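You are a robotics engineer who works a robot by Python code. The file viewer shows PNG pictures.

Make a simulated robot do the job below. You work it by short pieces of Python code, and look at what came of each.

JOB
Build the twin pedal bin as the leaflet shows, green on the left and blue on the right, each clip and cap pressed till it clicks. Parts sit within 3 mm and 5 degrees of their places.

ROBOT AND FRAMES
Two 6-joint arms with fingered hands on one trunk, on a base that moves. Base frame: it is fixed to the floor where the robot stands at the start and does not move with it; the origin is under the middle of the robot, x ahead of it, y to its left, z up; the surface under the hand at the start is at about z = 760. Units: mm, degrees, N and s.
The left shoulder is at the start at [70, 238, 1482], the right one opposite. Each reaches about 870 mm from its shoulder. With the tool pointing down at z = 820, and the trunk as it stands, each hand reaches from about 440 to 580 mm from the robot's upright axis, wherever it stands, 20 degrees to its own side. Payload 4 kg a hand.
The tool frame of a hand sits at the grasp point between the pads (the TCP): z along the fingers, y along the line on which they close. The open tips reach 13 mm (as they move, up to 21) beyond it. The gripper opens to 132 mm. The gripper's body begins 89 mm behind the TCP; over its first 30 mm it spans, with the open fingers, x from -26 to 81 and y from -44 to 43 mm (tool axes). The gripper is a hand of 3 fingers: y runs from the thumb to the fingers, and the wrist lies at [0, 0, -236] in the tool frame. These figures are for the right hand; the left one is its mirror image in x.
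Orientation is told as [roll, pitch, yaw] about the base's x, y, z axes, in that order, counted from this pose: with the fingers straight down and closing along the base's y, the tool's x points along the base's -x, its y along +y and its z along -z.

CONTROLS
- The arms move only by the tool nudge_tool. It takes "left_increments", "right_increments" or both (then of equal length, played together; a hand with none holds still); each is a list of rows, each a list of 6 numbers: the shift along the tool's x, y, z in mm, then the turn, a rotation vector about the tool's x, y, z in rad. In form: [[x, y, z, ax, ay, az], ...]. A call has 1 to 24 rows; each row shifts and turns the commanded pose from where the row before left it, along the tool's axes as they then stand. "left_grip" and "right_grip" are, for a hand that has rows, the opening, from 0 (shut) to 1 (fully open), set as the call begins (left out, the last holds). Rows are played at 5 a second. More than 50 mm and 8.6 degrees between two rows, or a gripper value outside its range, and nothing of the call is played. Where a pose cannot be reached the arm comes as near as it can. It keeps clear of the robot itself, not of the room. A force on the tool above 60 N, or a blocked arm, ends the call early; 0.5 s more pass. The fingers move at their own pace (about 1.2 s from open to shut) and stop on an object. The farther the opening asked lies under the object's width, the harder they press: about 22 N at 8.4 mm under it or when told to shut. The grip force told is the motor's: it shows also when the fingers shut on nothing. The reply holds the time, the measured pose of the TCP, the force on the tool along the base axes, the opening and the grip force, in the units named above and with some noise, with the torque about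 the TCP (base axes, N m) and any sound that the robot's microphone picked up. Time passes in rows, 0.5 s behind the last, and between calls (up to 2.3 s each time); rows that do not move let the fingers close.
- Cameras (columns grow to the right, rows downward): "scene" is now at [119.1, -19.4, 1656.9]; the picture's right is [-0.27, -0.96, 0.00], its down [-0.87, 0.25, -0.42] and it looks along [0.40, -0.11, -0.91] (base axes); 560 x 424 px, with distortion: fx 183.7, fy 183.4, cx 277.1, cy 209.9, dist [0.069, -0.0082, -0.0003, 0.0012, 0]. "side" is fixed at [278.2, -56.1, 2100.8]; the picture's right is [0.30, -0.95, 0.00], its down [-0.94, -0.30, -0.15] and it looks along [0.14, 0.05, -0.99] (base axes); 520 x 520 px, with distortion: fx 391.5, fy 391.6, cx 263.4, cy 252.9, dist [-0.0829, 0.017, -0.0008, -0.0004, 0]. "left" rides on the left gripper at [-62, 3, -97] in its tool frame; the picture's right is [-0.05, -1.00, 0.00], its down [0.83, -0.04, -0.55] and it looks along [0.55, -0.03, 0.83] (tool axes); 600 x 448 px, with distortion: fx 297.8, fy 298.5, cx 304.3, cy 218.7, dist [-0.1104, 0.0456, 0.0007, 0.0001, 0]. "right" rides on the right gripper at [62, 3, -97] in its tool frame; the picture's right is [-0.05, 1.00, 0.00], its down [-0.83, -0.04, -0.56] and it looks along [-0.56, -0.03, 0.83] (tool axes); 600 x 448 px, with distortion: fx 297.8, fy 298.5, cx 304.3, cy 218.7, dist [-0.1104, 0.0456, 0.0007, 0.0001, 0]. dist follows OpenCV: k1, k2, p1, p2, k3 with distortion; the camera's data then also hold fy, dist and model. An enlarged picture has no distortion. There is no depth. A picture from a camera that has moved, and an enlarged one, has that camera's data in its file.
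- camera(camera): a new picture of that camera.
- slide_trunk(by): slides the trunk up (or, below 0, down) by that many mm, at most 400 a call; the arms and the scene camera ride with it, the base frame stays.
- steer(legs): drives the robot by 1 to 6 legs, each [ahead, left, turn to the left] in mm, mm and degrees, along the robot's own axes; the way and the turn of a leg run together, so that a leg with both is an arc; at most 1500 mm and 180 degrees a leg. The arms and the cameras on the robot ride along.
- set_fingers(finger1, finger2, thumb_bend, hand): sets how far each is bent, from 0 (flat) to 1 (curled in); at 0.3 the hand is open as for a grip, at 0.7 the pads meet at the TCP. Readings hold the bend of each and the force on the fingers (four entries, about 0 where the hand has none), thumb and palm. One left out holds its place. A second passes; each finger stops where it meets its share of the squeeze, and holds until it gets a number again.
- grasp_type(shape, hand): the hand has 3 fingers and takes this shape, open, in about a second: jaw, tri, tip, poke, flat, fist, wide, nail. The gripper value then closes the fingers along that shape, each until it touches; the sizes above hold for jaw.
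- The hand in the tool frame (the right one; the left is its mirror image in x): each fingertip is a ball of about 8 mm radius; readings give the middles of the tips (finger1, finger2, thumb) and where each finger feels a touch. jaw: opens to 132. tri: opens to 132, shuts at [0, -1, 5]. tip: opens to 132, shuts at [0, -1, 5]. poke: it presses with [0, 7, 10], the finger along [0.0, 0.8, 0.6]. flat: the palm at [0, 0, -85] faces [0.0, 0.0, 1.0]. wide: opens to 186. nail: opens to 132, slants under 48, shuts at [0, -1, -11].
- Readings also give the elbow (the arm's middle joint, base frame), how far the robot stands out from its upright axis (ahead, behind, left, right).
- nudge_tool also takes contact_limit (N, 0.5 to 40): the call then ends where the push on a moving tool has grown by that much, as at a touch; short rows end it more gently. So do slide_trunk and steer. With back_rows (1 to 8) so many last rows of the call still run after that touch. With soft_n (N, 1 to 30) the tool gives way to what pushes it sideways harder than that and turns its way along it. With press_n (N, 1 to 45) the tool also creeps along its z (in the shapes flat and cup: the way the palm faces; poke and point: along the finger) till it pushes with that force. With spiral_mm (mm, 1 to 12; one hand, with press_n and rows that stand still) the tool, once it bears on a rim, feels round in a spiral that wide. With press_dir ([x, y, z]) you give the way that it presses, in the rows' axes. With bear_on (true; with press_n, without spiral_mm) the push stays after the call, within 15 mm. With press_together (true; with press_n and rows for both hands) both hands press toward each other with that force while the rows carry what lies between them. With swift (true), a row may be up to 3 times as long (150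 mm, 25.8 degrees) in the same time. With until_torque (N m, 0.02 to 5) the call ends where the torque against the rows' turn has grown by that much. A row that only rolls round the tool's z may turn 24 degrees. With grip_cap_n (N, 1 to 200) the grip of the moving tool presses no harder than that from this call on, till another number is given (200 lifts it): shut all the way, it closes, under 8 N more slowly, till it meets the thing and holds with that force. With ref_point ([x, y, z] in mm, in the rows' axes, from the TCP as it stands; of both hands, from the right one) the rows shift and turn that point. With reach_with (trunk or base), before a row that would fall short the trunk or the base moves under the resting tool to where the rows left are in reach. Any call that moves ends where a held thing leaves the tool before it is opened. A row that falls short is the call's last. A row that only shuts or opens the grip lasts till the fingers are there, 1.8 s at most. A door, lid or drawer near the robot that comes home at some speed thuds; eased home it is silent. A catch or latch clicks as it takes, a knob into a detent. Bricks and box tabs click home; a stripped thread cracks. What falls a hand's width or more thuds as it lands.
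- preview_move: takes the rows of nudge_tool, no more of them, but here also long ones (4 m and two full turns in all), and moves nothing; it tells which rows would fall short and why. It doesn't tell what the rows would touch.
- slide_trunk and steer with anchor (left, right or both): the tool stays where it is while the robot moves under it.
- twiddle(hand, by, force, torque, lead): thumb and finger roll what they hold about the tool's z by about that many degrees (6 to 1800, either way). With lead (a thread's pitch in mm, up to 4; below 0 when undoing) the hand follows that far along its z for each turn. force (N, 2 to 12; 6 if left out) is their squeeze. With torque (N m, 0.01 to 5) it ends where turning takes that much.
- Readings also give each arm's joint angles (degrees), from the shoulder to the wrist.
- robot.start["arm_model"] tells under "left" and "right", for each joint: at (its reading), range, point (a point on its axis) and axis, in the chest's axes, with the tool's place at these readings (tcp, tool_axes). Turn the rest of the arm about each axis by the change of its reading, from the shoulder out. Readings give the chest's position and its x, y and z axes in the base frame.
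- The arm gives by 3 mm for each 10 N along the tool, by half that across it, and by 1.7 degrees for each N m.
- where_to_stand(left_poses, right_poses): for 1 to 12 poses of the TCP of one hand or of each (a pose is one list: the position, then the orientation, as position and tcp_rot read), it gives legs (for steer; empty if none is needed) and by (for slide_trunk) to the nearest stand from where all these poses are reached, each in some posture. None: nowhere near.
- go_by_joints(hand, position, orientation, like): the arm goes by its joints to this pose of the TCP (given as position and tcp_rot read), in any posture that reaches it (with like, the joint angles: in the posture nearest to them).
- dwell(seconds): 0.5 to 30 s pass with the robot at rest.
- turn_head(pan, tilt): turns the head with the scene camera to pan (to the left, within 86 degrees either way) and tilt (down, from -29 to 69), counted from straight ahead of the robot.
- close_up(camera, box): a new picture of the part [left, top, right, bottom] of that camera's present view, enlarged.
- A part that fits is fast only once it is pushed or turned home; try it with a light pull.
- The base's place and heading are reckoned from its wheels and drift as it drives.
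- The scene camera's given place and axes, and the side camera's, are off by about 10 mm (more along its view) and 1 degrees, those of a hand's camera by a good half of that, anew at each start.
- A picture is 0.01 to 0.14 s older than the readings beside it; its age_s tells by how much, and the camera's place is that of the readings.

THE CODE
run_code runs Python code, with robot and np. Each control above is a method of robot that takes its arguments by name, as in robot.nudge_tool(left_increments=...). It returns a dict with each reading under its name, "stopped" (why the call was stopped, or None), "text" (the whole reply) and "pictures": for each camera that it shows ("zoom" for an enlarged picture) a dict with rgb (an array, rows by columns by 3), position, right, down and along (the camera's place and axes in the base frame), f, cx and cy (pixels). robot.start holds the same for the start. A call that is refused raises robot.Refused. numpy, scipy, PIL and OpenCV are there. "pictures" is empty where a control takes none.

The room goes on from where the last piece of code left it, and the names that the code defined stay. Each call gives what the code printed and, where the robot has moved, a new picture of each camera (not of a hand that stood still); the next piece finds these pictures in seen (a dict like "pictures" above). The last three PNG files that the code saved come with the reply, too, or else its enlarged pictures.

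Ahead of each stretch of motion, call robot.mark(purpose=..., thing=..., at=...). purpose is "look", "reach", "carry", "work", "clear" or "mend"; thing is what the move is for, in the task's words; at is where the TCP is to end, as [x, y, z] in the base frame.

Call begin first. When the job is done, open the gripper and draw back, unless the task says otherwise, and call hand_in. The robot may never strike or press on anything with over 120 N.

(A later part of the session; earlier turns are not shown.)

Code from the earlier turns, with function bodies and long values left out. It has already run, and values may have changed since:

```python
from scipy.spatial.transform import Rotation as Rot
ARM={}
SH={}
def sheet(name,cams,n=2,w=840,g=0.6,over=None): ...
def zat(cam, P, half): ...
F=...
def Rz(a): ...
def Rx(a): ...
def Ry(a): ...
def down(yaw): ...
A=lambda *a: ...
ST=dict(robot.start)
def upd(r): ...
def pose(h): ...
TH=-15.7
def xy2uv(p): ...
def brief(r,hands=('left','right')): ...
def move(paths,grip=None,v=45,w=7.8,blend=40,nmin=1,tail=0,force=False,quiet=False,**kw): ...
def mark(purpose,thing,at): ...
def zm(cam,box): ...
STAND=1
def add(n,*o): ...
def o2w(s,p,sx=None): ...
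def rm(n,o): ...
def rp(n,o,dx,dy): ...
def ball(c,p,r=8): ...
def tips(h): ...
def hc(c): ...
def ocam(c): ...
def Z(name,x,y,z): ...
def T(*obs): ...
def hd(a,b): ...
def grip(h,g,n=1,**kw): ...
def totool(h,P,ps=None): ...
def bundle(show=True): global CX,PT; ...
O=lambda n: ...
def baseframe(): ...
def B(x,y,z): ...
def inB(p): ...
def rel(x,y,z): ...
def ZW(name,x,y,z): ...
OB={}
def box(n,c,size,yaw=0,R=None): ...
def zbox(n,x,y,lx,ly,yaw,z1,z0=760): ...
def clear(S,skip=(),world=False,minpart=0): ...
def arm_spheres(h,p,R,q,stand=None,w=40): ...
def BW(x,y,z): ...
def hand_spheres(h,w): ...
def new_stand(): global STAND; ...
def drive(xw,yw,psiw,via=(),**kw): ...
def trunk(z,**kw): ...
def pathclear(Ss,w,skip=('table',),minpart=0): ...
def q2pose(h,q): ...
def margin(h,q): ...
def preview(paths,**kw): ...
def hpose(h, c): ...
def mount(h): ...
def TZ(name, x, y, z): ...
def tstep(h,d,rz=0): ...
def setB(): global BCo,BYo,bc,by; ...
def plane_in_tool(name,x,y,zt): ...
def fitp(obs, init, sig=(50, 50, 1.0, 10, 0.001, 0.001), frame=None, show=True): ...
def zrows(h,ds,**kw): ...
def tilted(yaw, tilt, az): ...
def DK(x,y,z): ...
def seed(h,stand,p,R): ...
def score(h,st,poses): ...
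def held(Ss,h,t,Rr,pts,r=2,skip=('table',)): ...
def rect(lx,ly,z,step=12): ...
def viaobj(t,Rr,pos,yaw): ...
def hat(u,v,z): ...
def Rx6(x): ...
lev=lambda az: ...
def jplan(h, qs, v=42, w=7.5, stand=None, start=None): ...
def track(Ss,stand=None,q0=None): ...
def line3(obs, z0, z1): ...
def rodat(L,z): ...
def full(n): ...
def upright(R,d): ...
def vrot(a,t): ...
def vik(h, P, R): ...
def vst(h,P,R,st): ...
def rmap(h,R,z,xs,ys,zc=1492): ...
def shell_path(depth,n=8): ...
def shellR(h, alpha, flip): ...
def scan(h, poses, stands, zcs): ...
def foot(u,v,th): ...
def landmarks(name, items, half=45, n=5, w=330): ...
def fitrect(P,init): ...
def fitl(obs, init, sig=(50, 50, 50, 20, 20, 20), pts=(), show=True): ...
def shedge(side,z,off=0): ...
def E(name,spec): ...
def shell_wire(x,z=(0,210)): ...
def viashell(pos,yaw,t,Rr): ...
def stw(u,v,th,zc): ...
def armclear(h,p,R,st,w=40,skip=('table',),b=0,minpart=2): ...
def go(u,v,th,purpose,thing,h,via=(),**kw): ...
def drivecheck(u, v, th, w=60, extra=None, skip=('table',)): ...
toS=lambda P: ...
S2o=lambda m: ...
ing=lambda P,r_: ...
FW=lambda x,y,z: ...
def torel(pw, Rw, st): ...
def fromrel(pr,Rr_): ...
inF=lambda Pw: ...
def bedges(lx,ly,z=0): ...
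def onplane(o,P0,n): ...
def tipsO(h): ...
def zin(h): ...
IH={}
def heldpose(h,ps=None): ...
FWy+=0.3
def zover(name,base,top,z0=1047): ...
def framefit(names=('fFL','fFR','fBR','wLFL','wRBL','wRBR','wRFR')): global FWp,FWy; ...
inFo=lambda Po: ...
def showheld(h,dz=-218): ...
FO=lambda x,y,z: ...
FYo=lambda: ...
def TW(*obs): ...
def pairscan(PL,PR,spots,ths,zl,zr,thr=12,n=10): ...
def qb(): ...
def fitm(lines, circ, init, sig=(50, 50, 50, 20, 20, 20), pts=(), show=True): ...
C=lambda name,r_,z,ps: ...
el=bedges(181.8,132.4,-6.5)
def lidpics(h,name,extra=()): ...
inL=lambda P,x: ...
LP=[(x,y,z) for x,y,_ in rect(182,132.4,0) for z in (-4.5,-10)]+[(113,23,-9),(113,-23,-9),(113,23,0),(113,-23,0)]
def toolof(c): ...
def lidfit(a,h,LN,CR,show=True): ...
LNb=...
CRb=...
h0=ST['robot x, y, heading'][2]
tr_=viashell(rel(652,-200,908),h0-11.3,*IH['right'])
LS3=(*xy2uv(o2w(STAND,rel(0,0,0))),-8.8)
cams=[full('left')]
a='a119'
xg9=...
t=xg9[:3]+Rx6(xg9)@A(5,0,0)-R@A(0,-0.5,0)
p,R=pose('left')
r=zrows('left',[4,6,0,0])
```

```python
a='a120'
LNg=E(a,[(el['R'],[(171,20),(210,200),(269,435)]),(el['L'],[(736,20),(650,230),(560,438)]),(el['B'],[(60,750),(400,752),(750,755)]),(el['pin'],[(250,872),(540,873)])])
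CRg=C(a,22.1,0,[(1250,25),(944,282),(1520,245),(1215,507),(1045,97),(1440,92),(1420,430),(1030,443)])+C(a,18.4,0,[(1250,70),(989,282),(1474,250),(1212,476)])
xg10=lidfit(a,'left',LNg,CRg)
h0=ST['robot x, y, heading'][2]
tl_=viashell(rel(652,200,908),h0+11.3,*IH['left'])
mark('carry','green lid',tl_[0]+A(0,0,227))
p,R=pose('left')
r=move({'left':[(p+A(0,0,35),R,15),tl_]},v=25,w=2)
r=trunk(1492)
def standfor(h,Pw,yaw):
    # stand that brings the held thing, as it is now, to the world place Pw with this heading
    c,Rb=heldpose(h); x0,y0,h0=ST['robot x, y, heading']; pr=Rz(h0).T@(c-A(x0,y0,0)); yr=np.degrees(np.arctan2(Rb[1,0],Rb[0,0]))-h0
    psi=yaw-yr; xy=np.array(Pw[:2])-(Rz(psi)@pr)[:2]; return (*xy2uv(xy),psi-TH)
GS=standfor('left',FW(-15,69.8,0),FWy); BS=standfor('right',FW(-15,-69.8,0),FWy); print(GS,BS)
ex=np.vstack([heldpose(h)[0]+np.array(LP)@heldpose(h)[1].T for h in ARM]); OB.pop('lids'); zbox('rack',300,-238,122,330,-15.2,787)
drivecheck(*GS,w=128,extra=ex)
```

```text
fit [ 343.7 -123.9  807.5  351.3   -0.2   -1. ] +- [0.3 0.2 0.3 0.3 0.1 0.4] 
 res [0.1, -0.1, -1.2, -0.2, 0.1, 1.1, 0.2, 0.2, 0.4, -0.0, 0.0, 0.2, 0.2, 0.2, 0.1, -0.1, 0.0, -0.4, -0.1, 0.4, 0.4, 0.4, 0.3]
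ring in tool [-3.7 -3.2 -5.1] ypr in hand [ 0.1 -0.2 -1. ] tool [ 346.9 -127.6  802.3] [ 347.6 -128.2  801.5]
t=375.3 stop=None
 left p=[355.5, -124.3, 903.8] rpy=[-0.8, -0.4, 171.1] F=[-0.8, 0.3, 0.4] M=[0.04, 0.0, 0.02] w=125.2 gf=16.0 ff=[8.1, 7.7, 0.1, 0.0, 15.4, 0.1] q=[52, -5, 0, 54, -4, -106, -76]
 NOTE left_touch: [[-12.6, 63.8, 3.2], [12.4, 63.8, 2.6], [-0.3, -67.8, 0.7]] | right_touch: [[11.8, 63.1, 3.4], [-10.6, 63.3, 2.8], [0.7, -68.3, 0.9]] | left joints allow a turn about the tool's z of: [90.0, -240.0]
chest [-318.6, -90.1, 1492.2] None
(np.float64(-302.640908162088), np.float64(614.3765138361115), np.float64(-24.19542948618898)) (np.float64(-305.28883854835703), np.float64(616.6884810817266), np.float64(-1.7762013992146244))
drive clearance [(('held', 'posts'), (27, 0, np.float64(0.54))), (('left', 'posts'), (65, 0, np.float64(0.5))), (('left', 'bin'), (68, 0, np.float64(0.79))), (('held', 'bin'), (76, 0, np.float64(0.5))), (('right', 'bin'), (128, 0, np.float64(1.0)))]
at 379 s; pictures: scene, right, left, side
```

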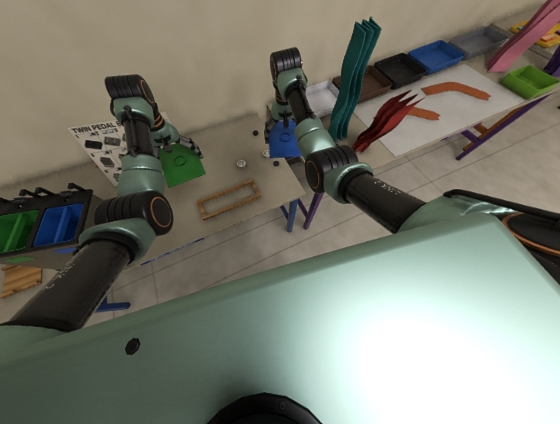

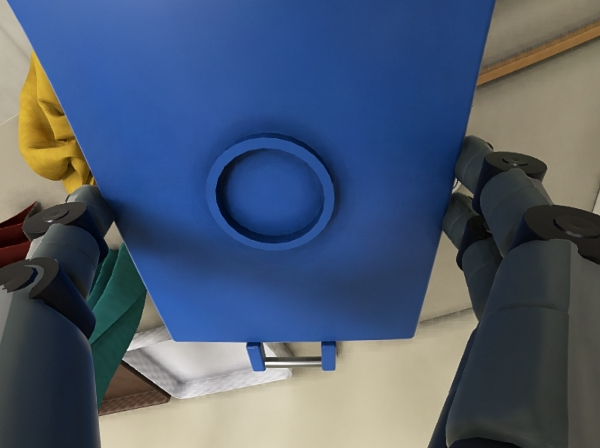

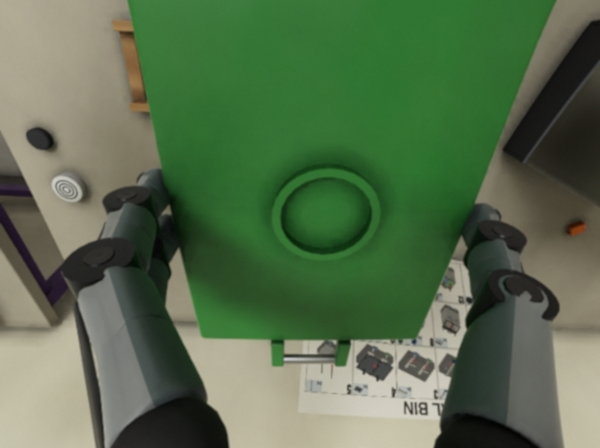

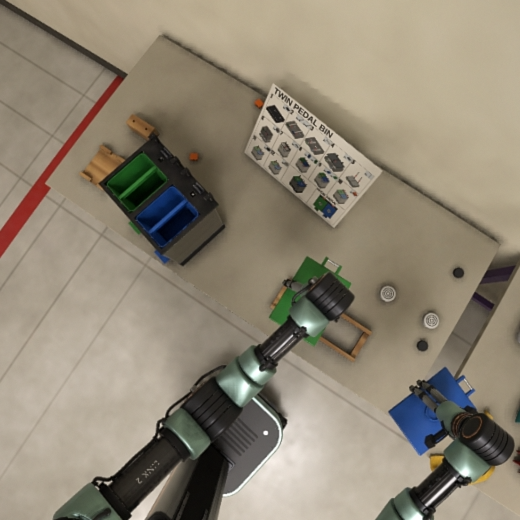

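```python
r=go(*GS,'carry','green lid','left')
landmarks('a121',[('scene','fFR'),('scene','fBR'),('scene','wRBR'),('scene','baseFR'),('scene','baseFL'),('scene','leafTR'),('scene','leafBR'),('scene','cap1'),('right','fBR'),('right','leafBR'),('left','fFR'),('scene','fFL')],n=4,w=420)
```

```text
legs [[-209.1, 736.9, -15.9]] -> [-160.9, 671.2, -35.5]
t=382.9 stop=None
 left p=[484.0, 450.0, 1129.5] rpy=[-1.0, -0.5, 155.4] F=[-0.4, -0.5, -0.3] M=[0.0, -0.02, -0.02] w=125.6 gf=15.9 ff=[8.0, 7.9, 0.0, 0.0, 15.6, 0.1] q=[52, -5, 0, 53, -4, -105, -76]
 right p=[257.1, 124.8, 1131.3] rpy=[-0.9, 0.0, -46.8] F=[0.4, 0.2, -1.0] M=[0.02, -0.03, -0.01] w=124.0 gf=15.7 ff=[8.3, 8.0, 0.0, 0.0, 15.9, 0.0] q=[52, -4, 0, 53, -4, -105, -76]
 NOTE left_touch: [[-11.9, 63.5, 1.1], [12.0, 64.2, 2.9], [0.1, -67.7, -0.2]] | right_touch: [[11.3, 62.9, 2.2], [-11.2, 63.3, 2.7], [-0.3, -69.1, 0.4]]
stand uv [-293.7  629.7] -24.116774509434176
out of view left fFR
at 383 s; pictures: scene, right, left, side, a.png
```

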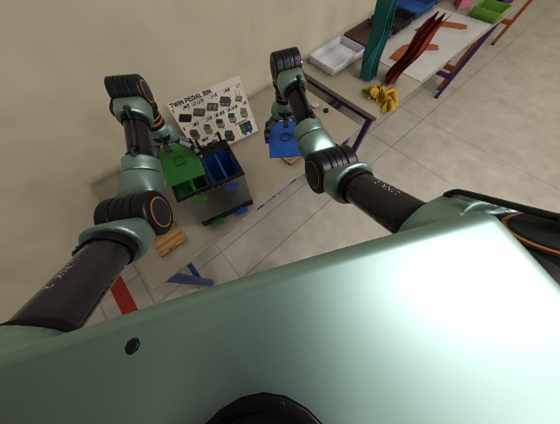

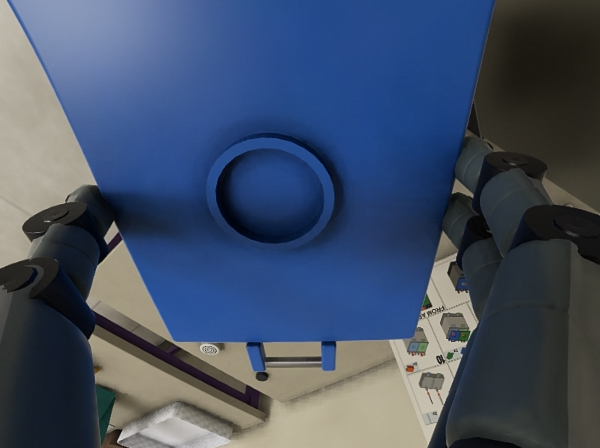

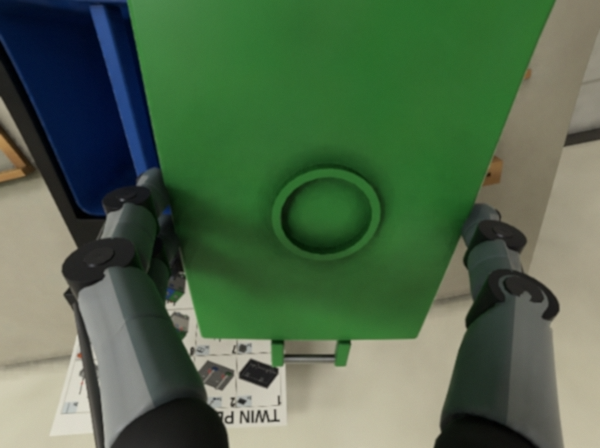

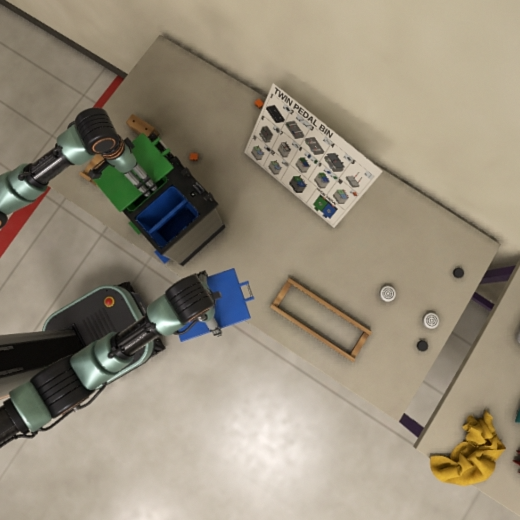

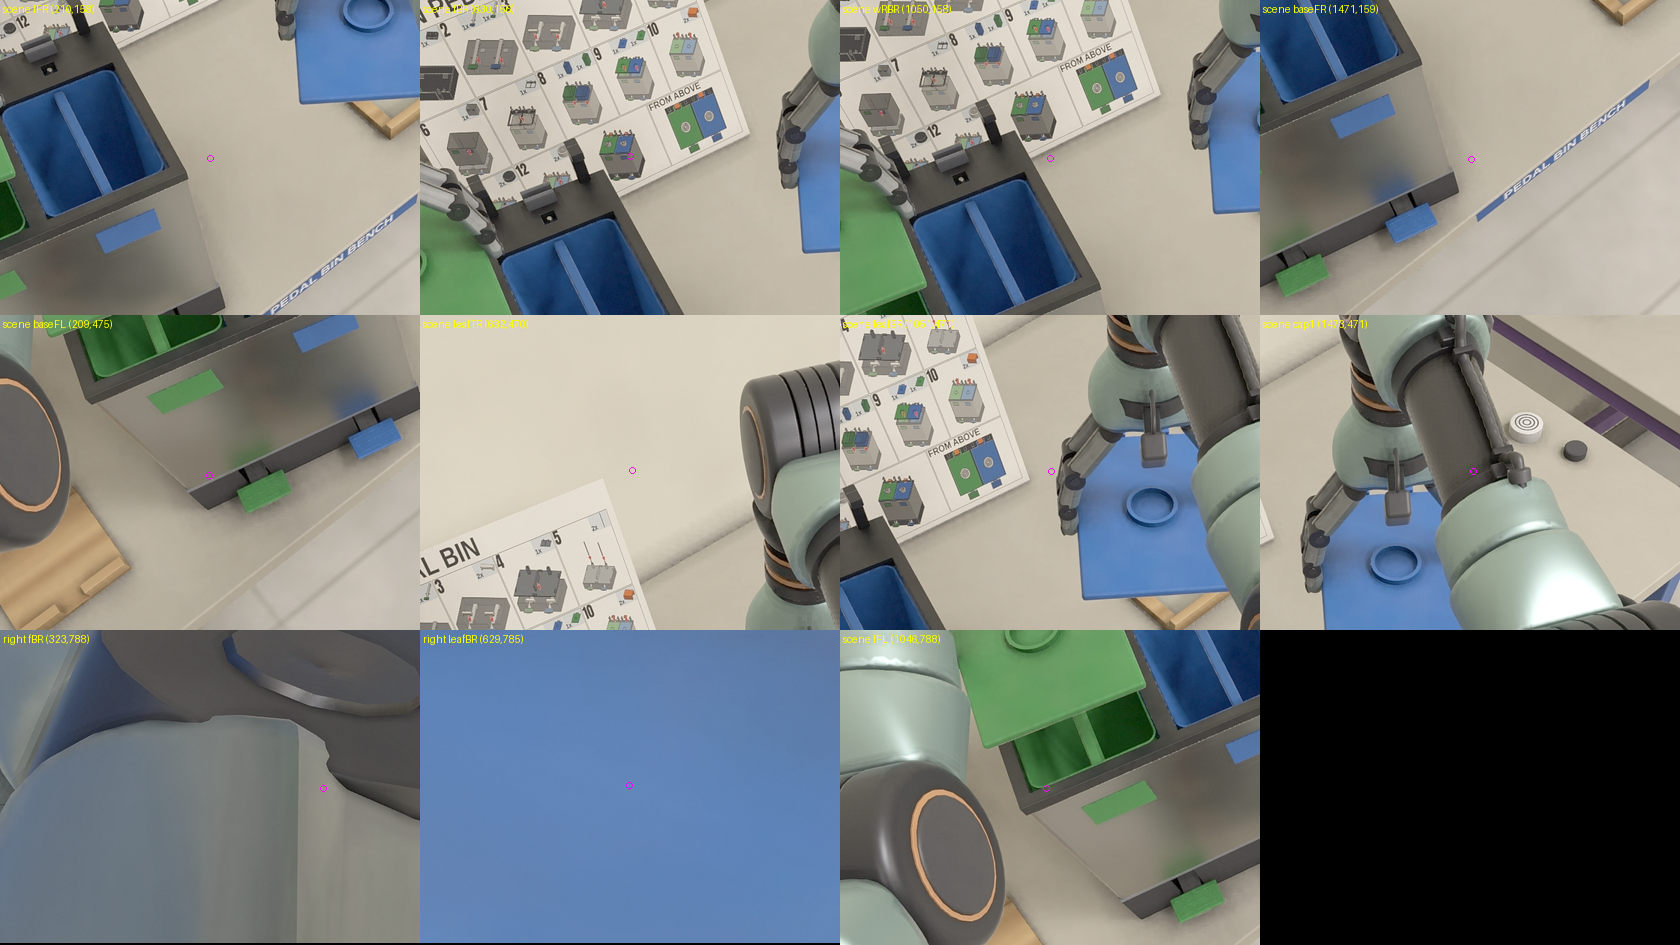

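```python
a='a121'
add('fFR',(a,185,171),(a,1099,283)); add('fBR',(a,600,170)); add('wRBR',(a,1029,174)); add('leafTR',(a,603,478)); add('leafBR',(a,1029,480)); add('leafg',(a,965,472)); add('leafb',(a,988,462)); add('cap2',(a,1527,422)); add('fFL',(a,1020,804)); add('baseFR',(a,1453,172)); add('baseFL',(a,188,489))
qb(); framefit(); showheld('left',-5)
cams=[zat('side',FW(80,70,1100),90),zat('scene',FO(-20,0,1060),190)]
sheet('a',cams,2,800,0.55); SH['a122']=SH['a']
x0,y0,h0=ST['robot x, y, heading']; print('target in robot frame',Rz(h0).T@(FO(-7.4,69.8,0)-A(x0,y0,0)))
```

```text
stand 14 [46.3 -1.1 -5.4] rms 0.87 pose noise max [0.4 0.5 0.9 0.1 0.1 0.1]
 outlier ('baseFL', ('a121', 188, 489)) [0.9 4. ]
 outlier ('baseFR', ('a121', 1453, 172)) [-0.8 -3.1]
 outlier ('fFL', ('a121', 1020, 804)) [-0.5  6.7]
 outlier ('wRBR', ('a121', 1029, 174)) [-7.2 -3.1]
 outlier ('fBR', ('a121', 600, 170)) [ 5.4 -1.3]
frame [ 482.2  339.3 1044.5] -28.923635790616743 res [-0.3 -0.  -0.2  0.1  0.1 -0.2  0.7  0.1 -0.6  0.2  0.   0.1  0.3 -0.4] z [1044.  1043.8 1044.9 1045.1 1044.6 1044.1 1045.2]
left top [  -6.4   58.2 1134.7] bottom [  -6.4   58.2 1129.7] ypr [-1.   0.3  0. ]
target in robot frame [645.8 208.    0. ]
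at 383 s; pictures: a.png
```

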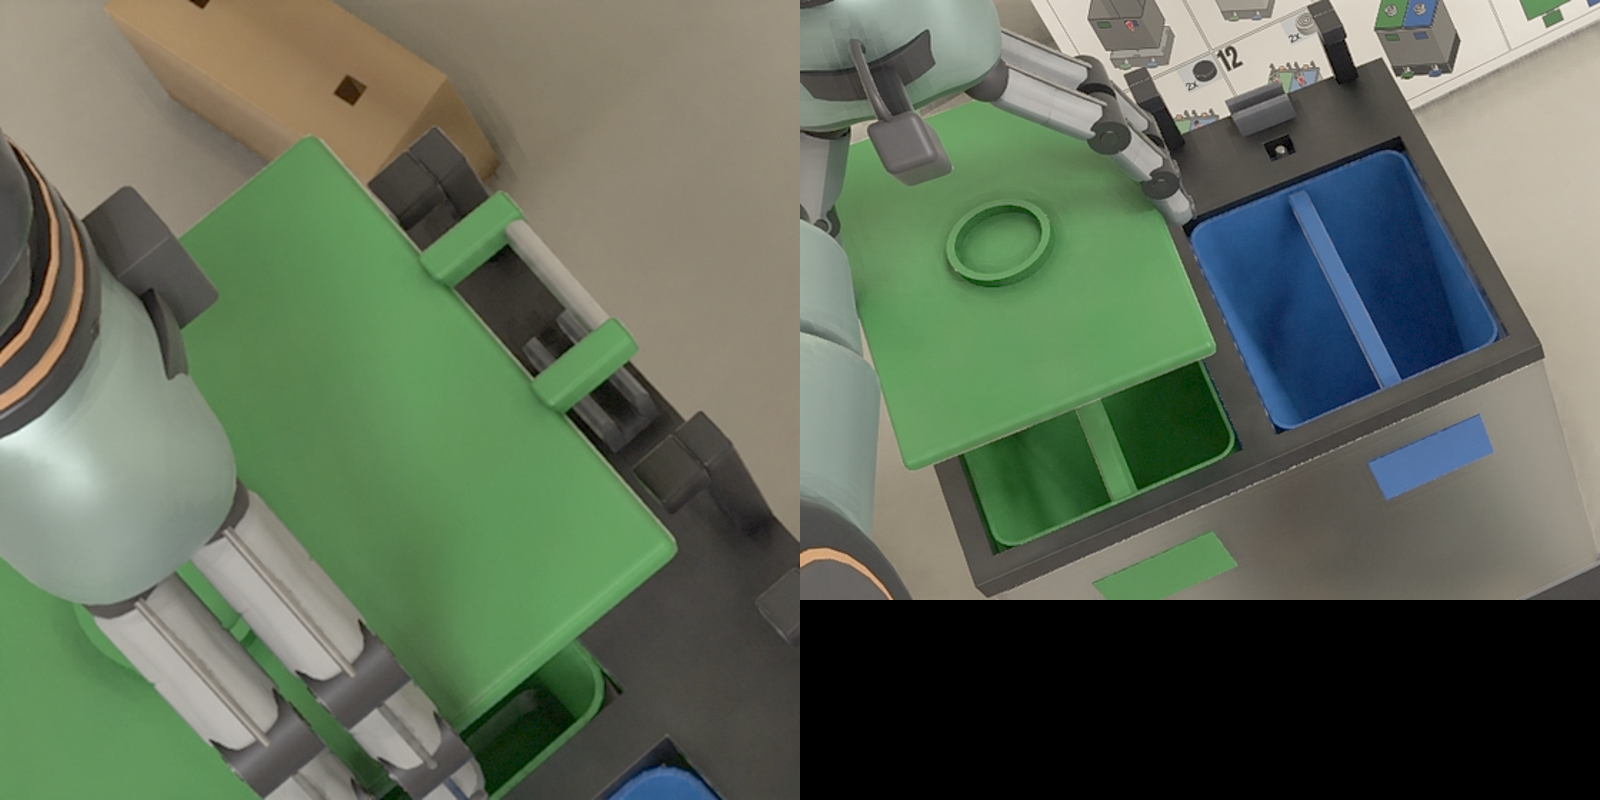

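```python
for n in ('fFR','fBR','wRBR','fFL','baseFR','baseFL'): F[n]=[o for o in F[n] if o[0]!='a121']
a='a122'
for n,xy in {'fFL':(976,586),'wLFL':(996,555),'wRFR':(1508,336),'fFR':(1540,346),'fBR':(1381,59),'wRBR':(1400,138)}.items(): add(n,(a,*xy))
qb(); framefit(); showheld('left',-5)
print('side: window corners',inF(ZW(a,621,692,1044.5)),inF(ZW(a,667,735,1044.5)))
print('side: pin ends',[inF(ZW(a,x,y,1130)) for x,y in [(513,228),(603,325)]],'plate corners',[inF(ZW(a,x,y,1129)) for x,y in [(310,135),(678,545)]])
print('post overhang',[inF(ZW(a,x,y,1094)) for x,y in [(368,185),(633,472),(668,510)]])
```

```text
stand 14 [47.3 -1.4 -5.5] rms 0.79 pose noise max [0.4 0.5 0.9 0.1 0.1 0.1]
frame [ 482.3  339.4 1044.6] -28.91203173191733 res [-0.3 -0.2 -0.2  0.1  0.4  0.   0.8  0.3 -0.6  0.2 -0.3  0.   0.3 -0.4] z [1043.7 1043.8 1045.1 1045.1 1044.6 1044.5 1045.2]
left top [  -5.4   57.4 1134.7] bottom [  -5.4   57.4 1129.7] ypr [-1.1  0.3  0. ]
side: window corners [  54.8    8.1 1044.5] [  56.    -7.7 1044.5]
side: pin ends [array([ 104.5,   71.4, 1130. ]), array([ 104.4,   40. , 1130. ])] plate corners [array([  85.1,  120.3, 1129. ]), array([  83. ,  -10.4, 1129. ])]
post overhang [array([  89.8,  121.7, 1094. ]), array([  89.6,   25.7, 1094. ]), array([  89.5,   13.1, 1094. ])]
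at 383 s; pictures: none, as the robot has not moved
```

```python
PIN=A(108.7,0,-4.7)
def lidtarget(h,X,Y,z,pitch,yaw=0,roll=0):
    # tool pose that puts the pin's middle at frame coordinates X,Y,z
    Rl=Rz(FYo()+yaw)@Ry(pitch)@Rot.from_euler('x',roll,degrees=True).as_matrix(); c=FO(X,Y,z)-Rl@PIN; R=Rl@IH[h][1].T
    return c-R@IH[h][0],R
def showpin(h,ps=None):
    c,Rb=heldpose(h,ps); Rf=Rz(FYo()).T@Rb
    print(h,'pin',inFo(c+Rb@PIN),'ring',inFo(c),'ypr',np.round(Rot.from_matrix(Rf).as_euler('ZYX',degrees=True),1))
print(Ry(4)@A(1,0,0))
t1=lidtarget('left',97,69.8,1095,2.5); t2=lidtarget('left',99.5,69.8,1066,4); t3=lidtarget('left',101.3,69.8,1050,4)
showpin('left',t2)
Ss=preview({'left':[(*t1,15),t2,t3]},v=14,w=1.5); held(Ss,'left',*IH['left'],[x for x in LP if x[0]<100],r=0,skip=('table','bin'))
```

```text
[ 1.   0.  -0.1]
left pin [  99.5   69.8 1066. ] ring [  -8.6   69.8 1078.3] ypr [-0.  4. -0.]
left rows 8 margins [11, 12, 13, 15, 16, 17, 15, 13] dq 5 q [ 56.  -3.   0.  31.  -1. -92. -76.]
every row is in reach
held clearance [('posts', (3, 7)), ('block', (260, 7)), ('leaf', (355, 7))]
at 383 s; pictures: scene, side
```

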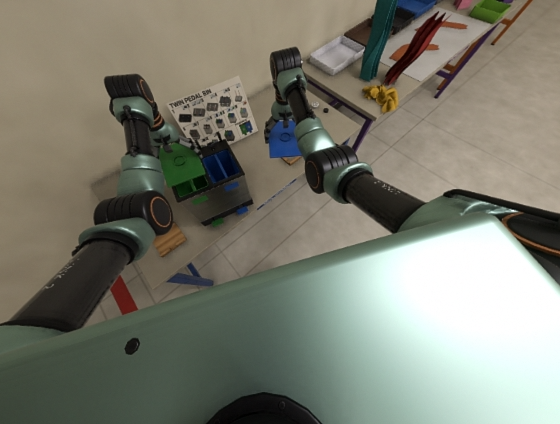

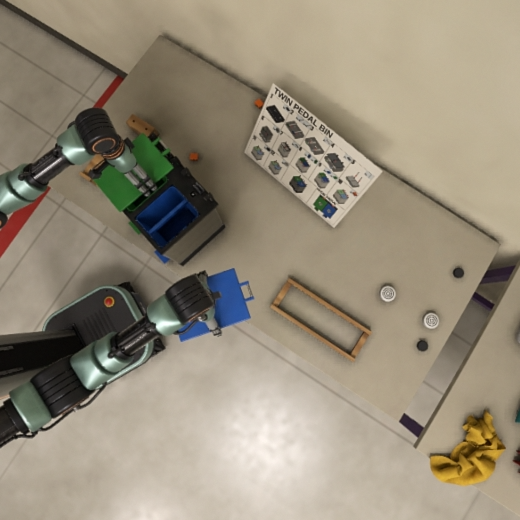

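```python
mark('carry','green lid',t3[0])
r=move({'left':[(*t1,15),t2]},v=14,w=1.5,tail=1); showpin('left')
cams=[full('left'),zm('left',[250,305,370,395]),zat('side',FW(98,70,1060),45),zat('scene',FO(0,70,1060),130)]
sheet('a',cams,2,800,0.5); SH['a123']=SH['a']
```

```text
t=385.5 stop=None
 left p=[487.9, 462.8, 1073.7] rpy=[-0.6, -3.9, 156.3] F=[-0.8, -1.1, -0.9] M=[-0.04, 0.02, -0.05] w=125.6 gf=15.8 ff=[8.0, 7.9, 0.1, 0.0, 15.5, 0.0] q=[53, -3, 0, 41, -1, -98, -76]
 NOTE left_touch: [[-11.7, 64.4, 2.4], [11.4, 63.9, 3.5], [0.4, -67.2, 0.0]] | right_touch: [[11.7, 63.1, 3.1], [-11.0, 62.7, 2.8], [-0.4, -69.0, 1.6]] | left joints allow a turn about the tool's z of: [90.0, -240.0]
left pin [ 101.6   70.3 1067.4] ring [  -6.6   70.6 1079.1] ypr [-0.2  3.7 -0.4]
at 386 s; pictures: scene, left, side, a.png
```

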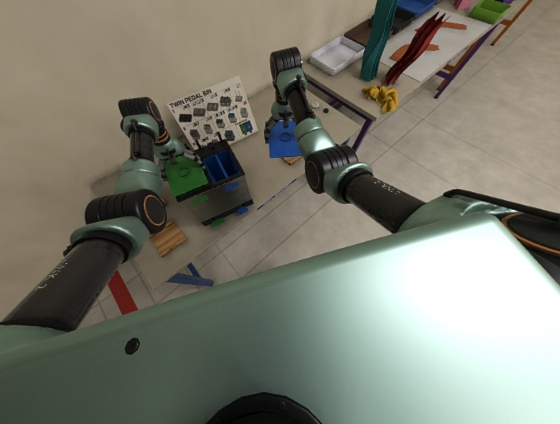

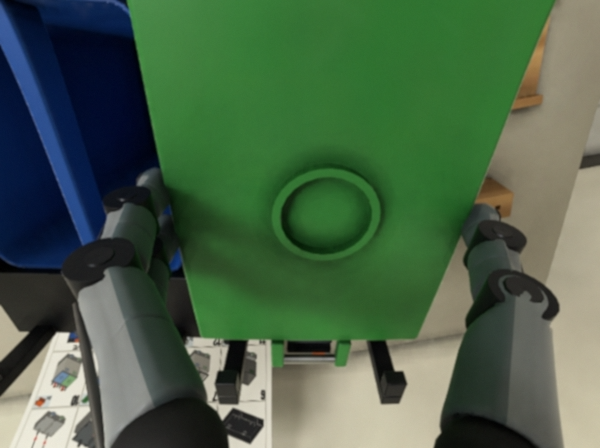

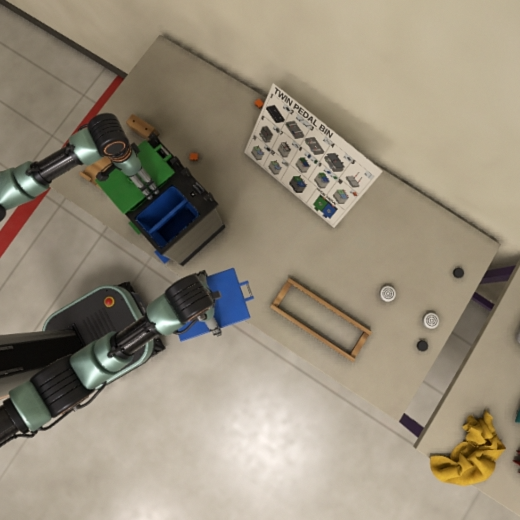

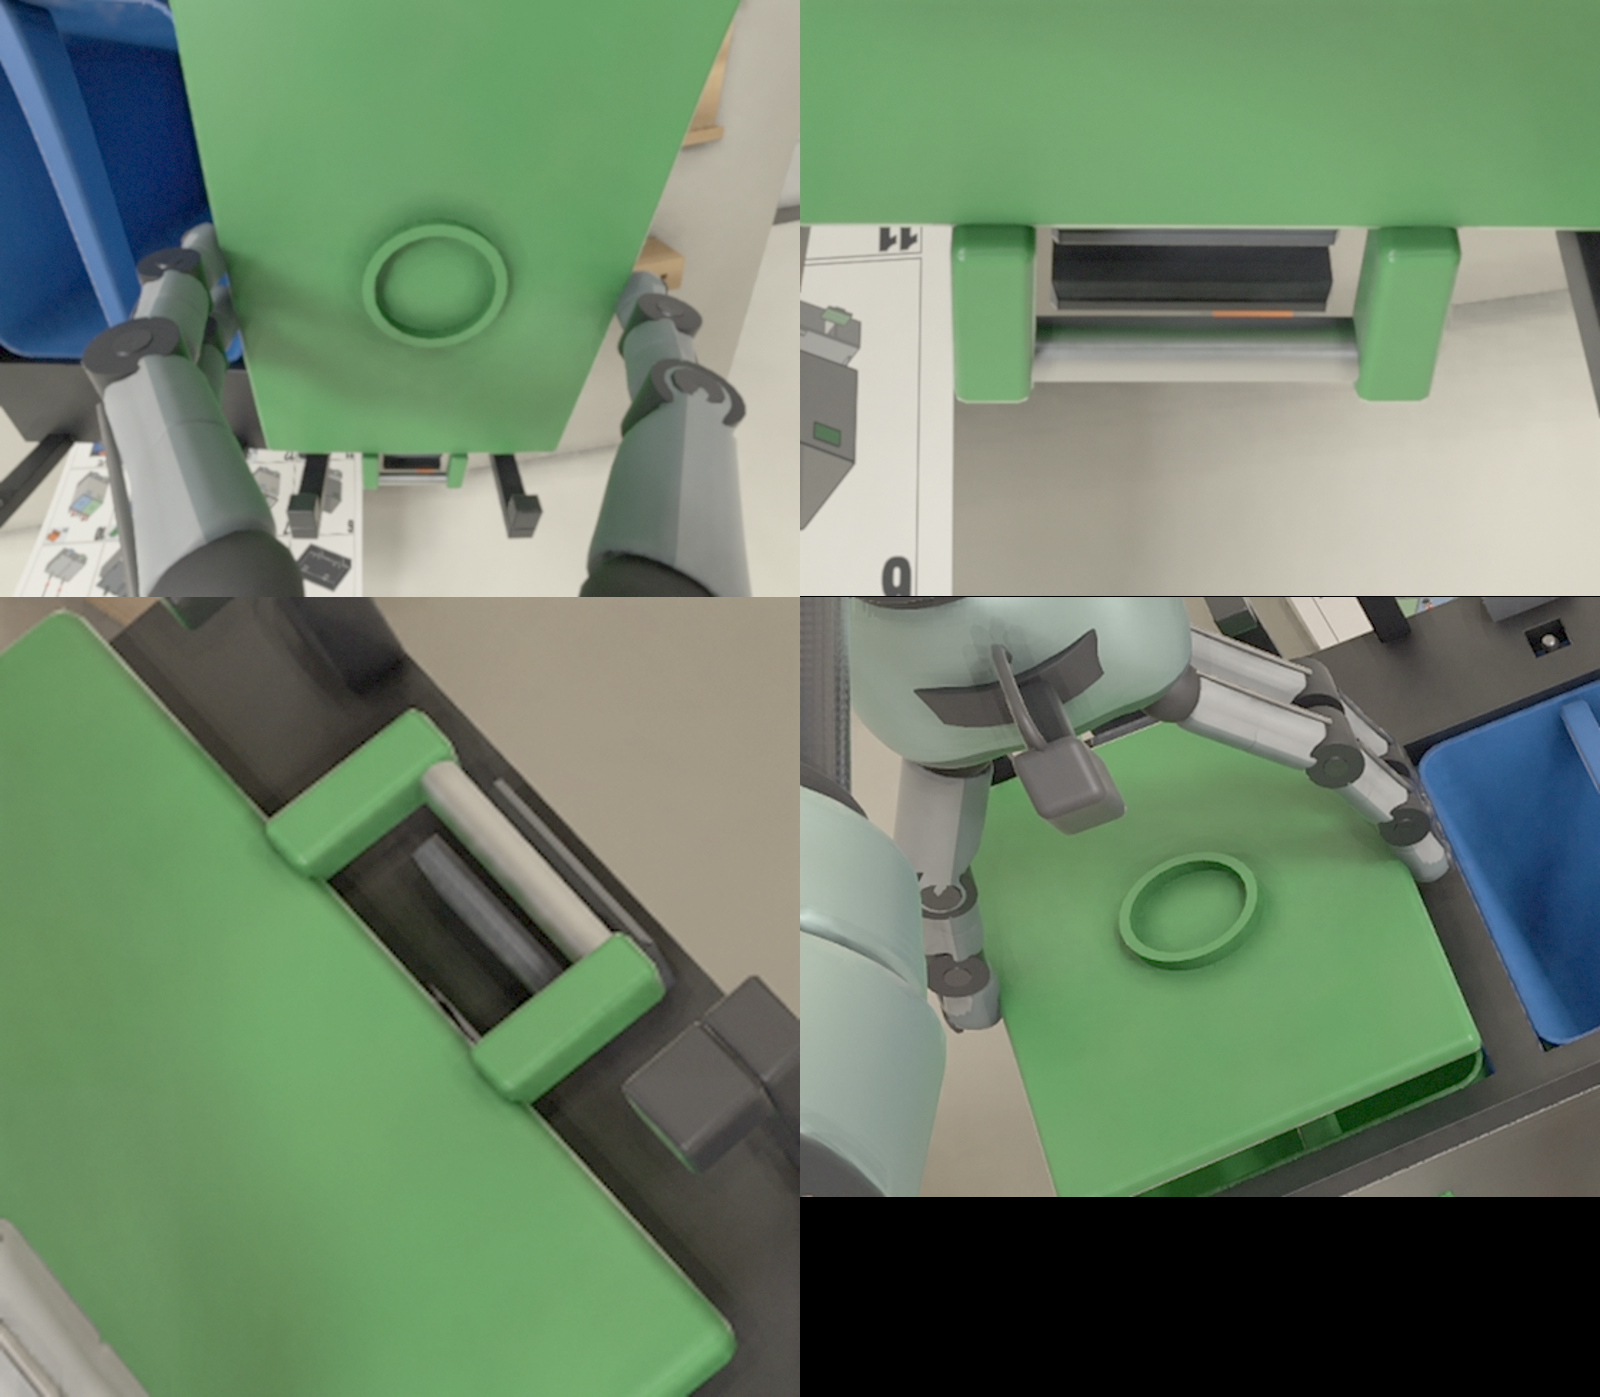

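```python
a='a123'
for nm,o in (('pin +Y end',((a,1358,350),(a,437,777))),('back wall top +Y',((a,1325,309),(a,501,779))),('front wall inner top +Y',((a,1336,244),(a,434,835)))):
    P,e_=T(*o); print(nm,inFo(P),np.round(e_,1))
print('left cam, pin ends',[inFo(Z(a,x,y,1066.5)) for x,y in [(1036,349),(1358,350)]],'seat back top',[inFo(Z(a,x,y,1057)) for x,y in [(1057,309),(1325,309)]],'front inner',[inFo(Z(a,x,y,1057)) for x,y in [(1055,244),(1337,244)]])
print('side: pin',[inFo(Z(a,x,y,1066.5)) for x,y in [(437,777),(595,942)]],'back top',[inFo(Z(a,x,y,1057)) for x,y in [(501,779),(650,940)]],'front top outer',[inFo(Z(a,x,y,1056.5)) for x,y in [(414,853),(530,975)]],'plate back',[inFo(Z(a,x,y,1067)) for x,y in [(85,620),(728,1325)]])
```

```text
pin +Y end [ 101.6   86.7 1067. ] [0.9 0.9]
back wall top +Y [ 108.2   85.1 1057.9] [0.5 0.5]
front wall inner top +Y [  97.1   85.2 1058.3] [0.6 0.6]
left cam, pin ends [array([ 103.4,   55. , 1066.5]), array([ 103.1,   87.7, 1066.5])] seat back top [array([ 110.4,   57. , 1057. ]), array([ 109.9,   85.8, 1057. ])] front inner [array([  99.8,   56.6, 1057. ]), array([  99.3,   86.2, 1057. ])]
side: pin [array([ 101.5,   85.9, 1066.5]), array([ 101.9,   55.8, 1066.5])] back top [array([ 108.1,   85. , 1057. ]), array([ 108. ,   55.9, 1057. ])] front top outer [array([  93.6,   85.2, 1056.5]), array([  93.9,   62.9, 1056.5])] plate back [array([  82.4,  131.7, 1067. ]), array([  81.4,    6.4, 1067. ])]
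at 386 s; pictures: none, as the robot has not moved
```

```python
r=zrows('left',[-3]*6,contact_limit=2.5); showpin('left'); brief(r,['left'])
cams=[full('left'),zm('left',[250,305,370,395]),zat('side',FW(98,70,1055),45),zat('scene',FO(0,70,1055),130)]
sheet('a',cams,2,800,0.5); SH['a124']=SH['a']
```

```text
left z 1060.5 F [0.8, -0.6, -0.8] w 125.6 ["stopped in row 6 (left hand): the force on the tool changed by as much as was asked; the commanded pose now lies on the row's line, as far along as the tool got"]
left pin [ 101.2   71.4 1054. ] ring [  -7.    71.8 1065.9] ypr [-0.2  3.8 -0.5]
t=387.3 stop=stopped in row 6 (left hand): the force on the tool changed by as much as was asked; the commanded pose now lies on the row's line, as far along as the tool got
 left p=[488.0, 464.0, 1060.5] rpy=[-0.5, -4.0, 156.3] F=[0.8, -0.6, -0.8] M=[-0.03, -0.01, 0.01] w=125.6 gf=16.5 ff=[8.1, 8.3, 0.0, 0.0, 15.5, 0.1] q=[53, -3, 0, 38, -1, -95, -76]
 NOTE left_touch: [[-10.6, 64.0, 2.0], [12.0, 64.1, 2.5], [0.0, -68.2, -0.8]] | right_touch: [[11.9, 63.0, 3.0], [-10.3, 63.3, 2.3], [-0.7, -69.1, 1.4]] | left joints allow a turn about the tool's z of: [90.0, -240.0] | stopped in row 6 (left hand): the force on the tool changed by as much as was asked; the commanded pose now lies on the row's line, as far along as the tool got
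at 387 s; pictures: scene, left, side, a.png
```

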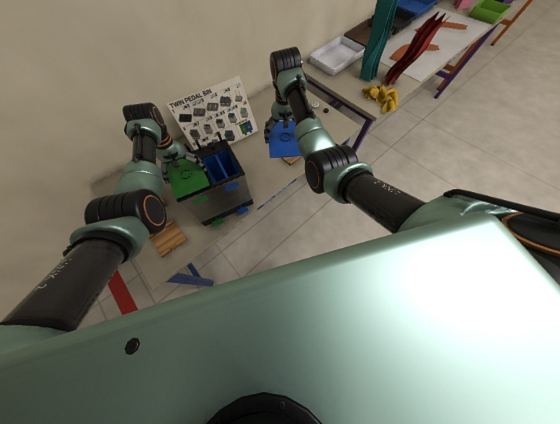

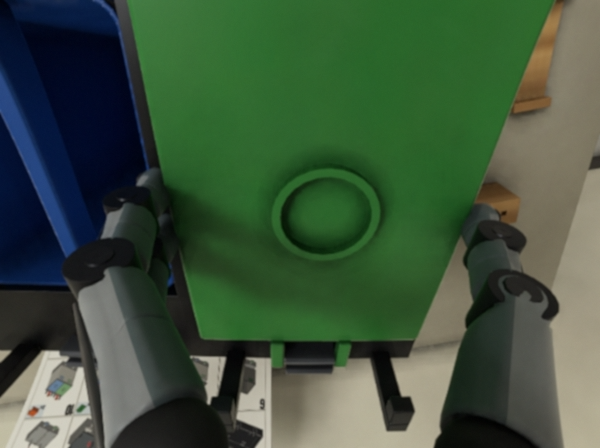

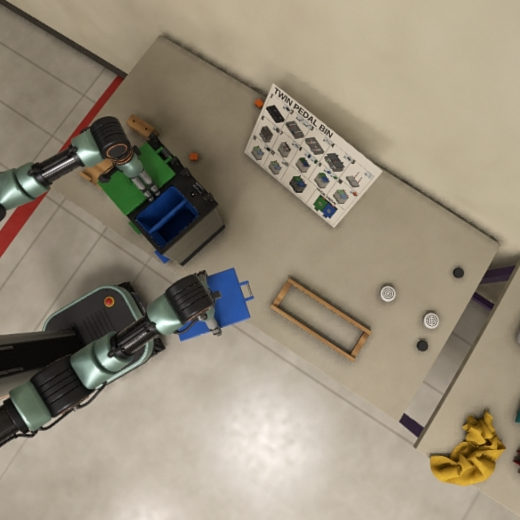

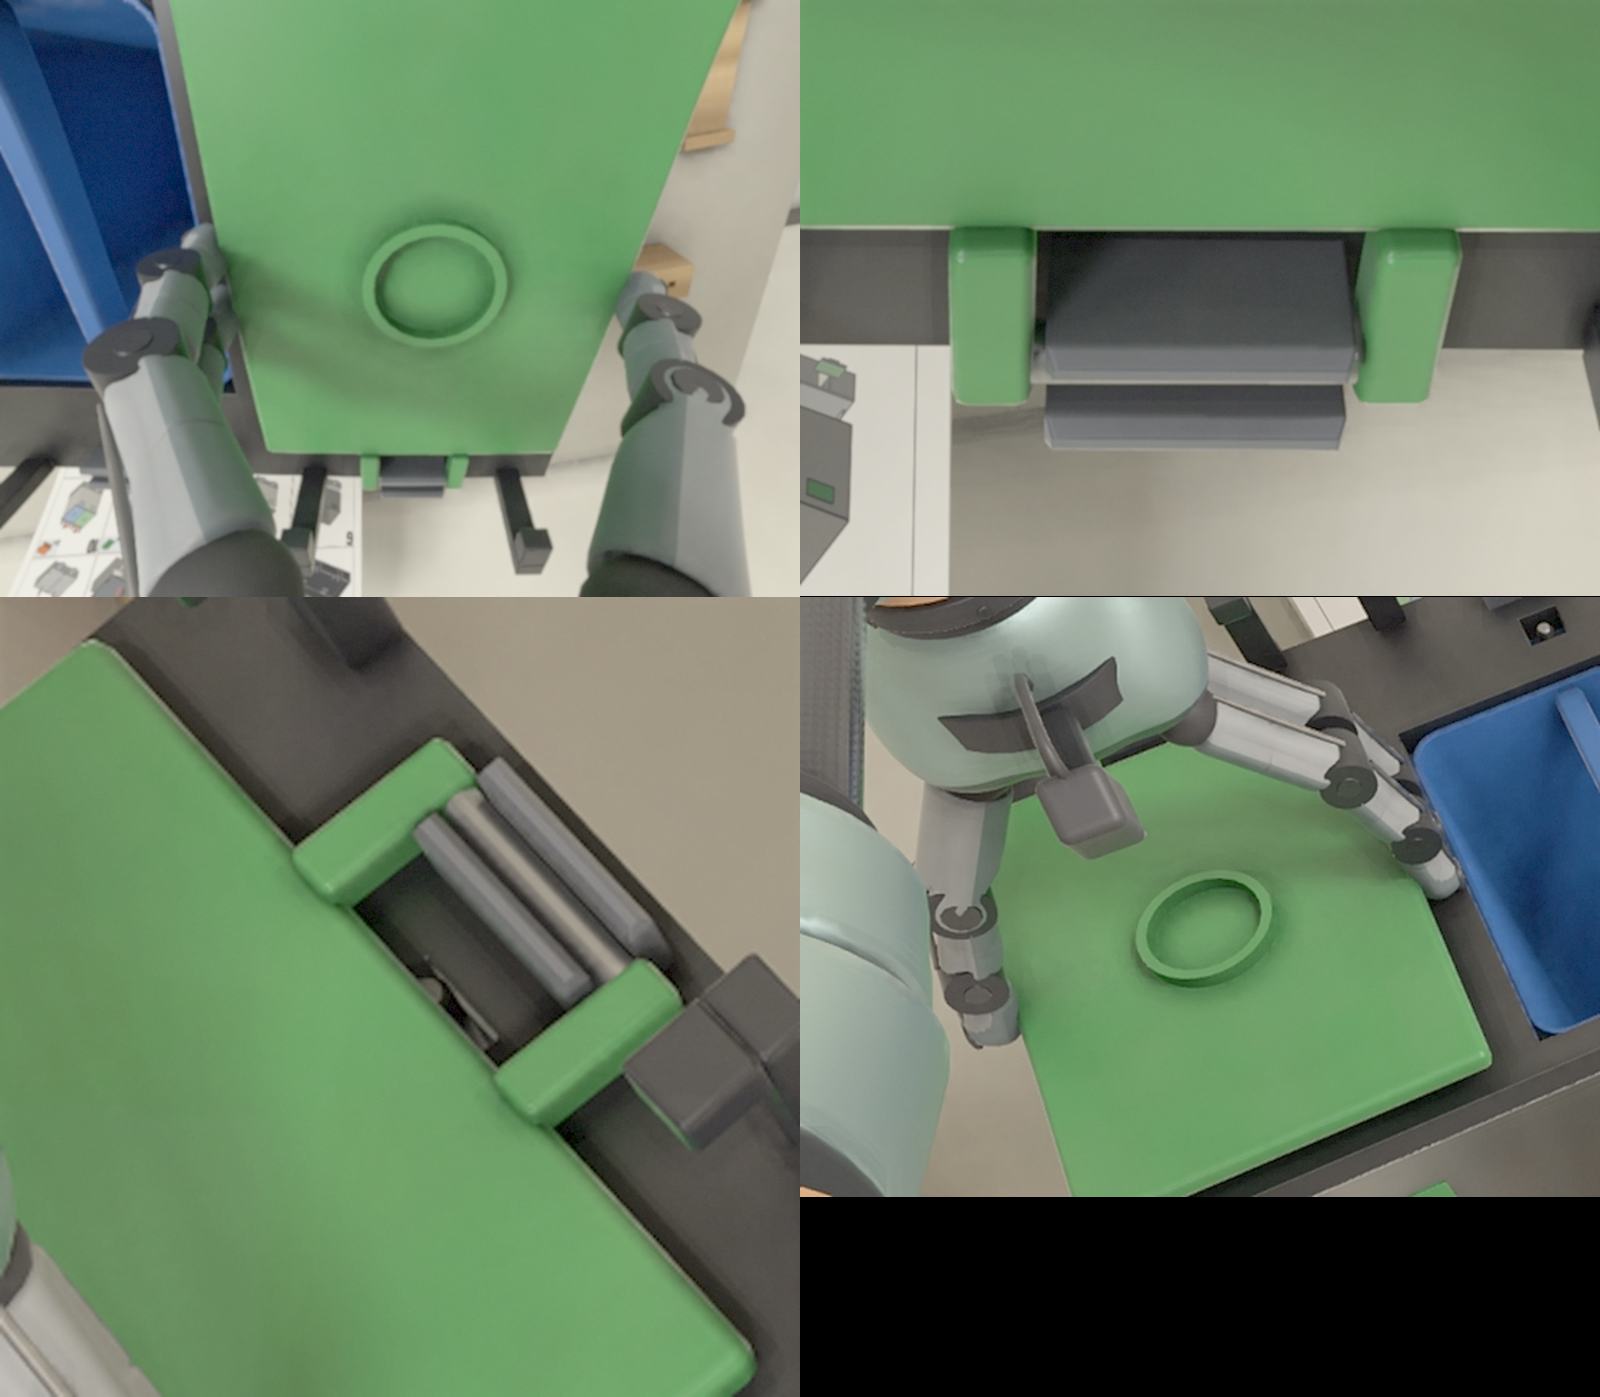

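```python
r=zrows('left',[-2.5])
p,R=pose('left'); mark('clear','green lid',p+A(0,0,70))
r=grip('left',0.8)
cams=[full('left'),zm('left',[250,305,370,395]),zat('side',FW(98,70,1055),45),zat('scene',FO(-20,70,1055),140)]
sheet('a',cams,2,800,0.5); SH['a125']=SH['a']
```

```text
left z 1060.2 F [1.0, 0.5, 1.8] w 125.6 []
t=389.3 stop=None
 left p=[487.3, 465.1, 1056.7] rpy=[-0.7, -4.1, 156.4] F=[0.3, -0.1, 0.6] M=[-0.02, 0.01, -0.01] w=148.6 gf=0.1 ff=[0.0, 0.1, 0.0, 0.0, 0.0, 0.0] q=[53, -3, 0, 37, -1, -94, -76]
 NOTE left_mean force: [0.68, 0.29, 1.46] | right_mean force: [0.07, -0.27, -1.16] | right_touch: [[11.3, 62.8, 2.9], [-11.0, 62.7, 2.6], [0.1, -69.4, 1.4]] | left joints allow a turn about the tool's z of: [90.0, -240.0]
  tips [[-12.2, 82.6, 0.8], [11.8, 82.2, 0.3], [0.3, -82.5, -0.4]] bend [0.22, 0.22, 0.19]
at 389 s; pictures: scene, left, side, a.png
```

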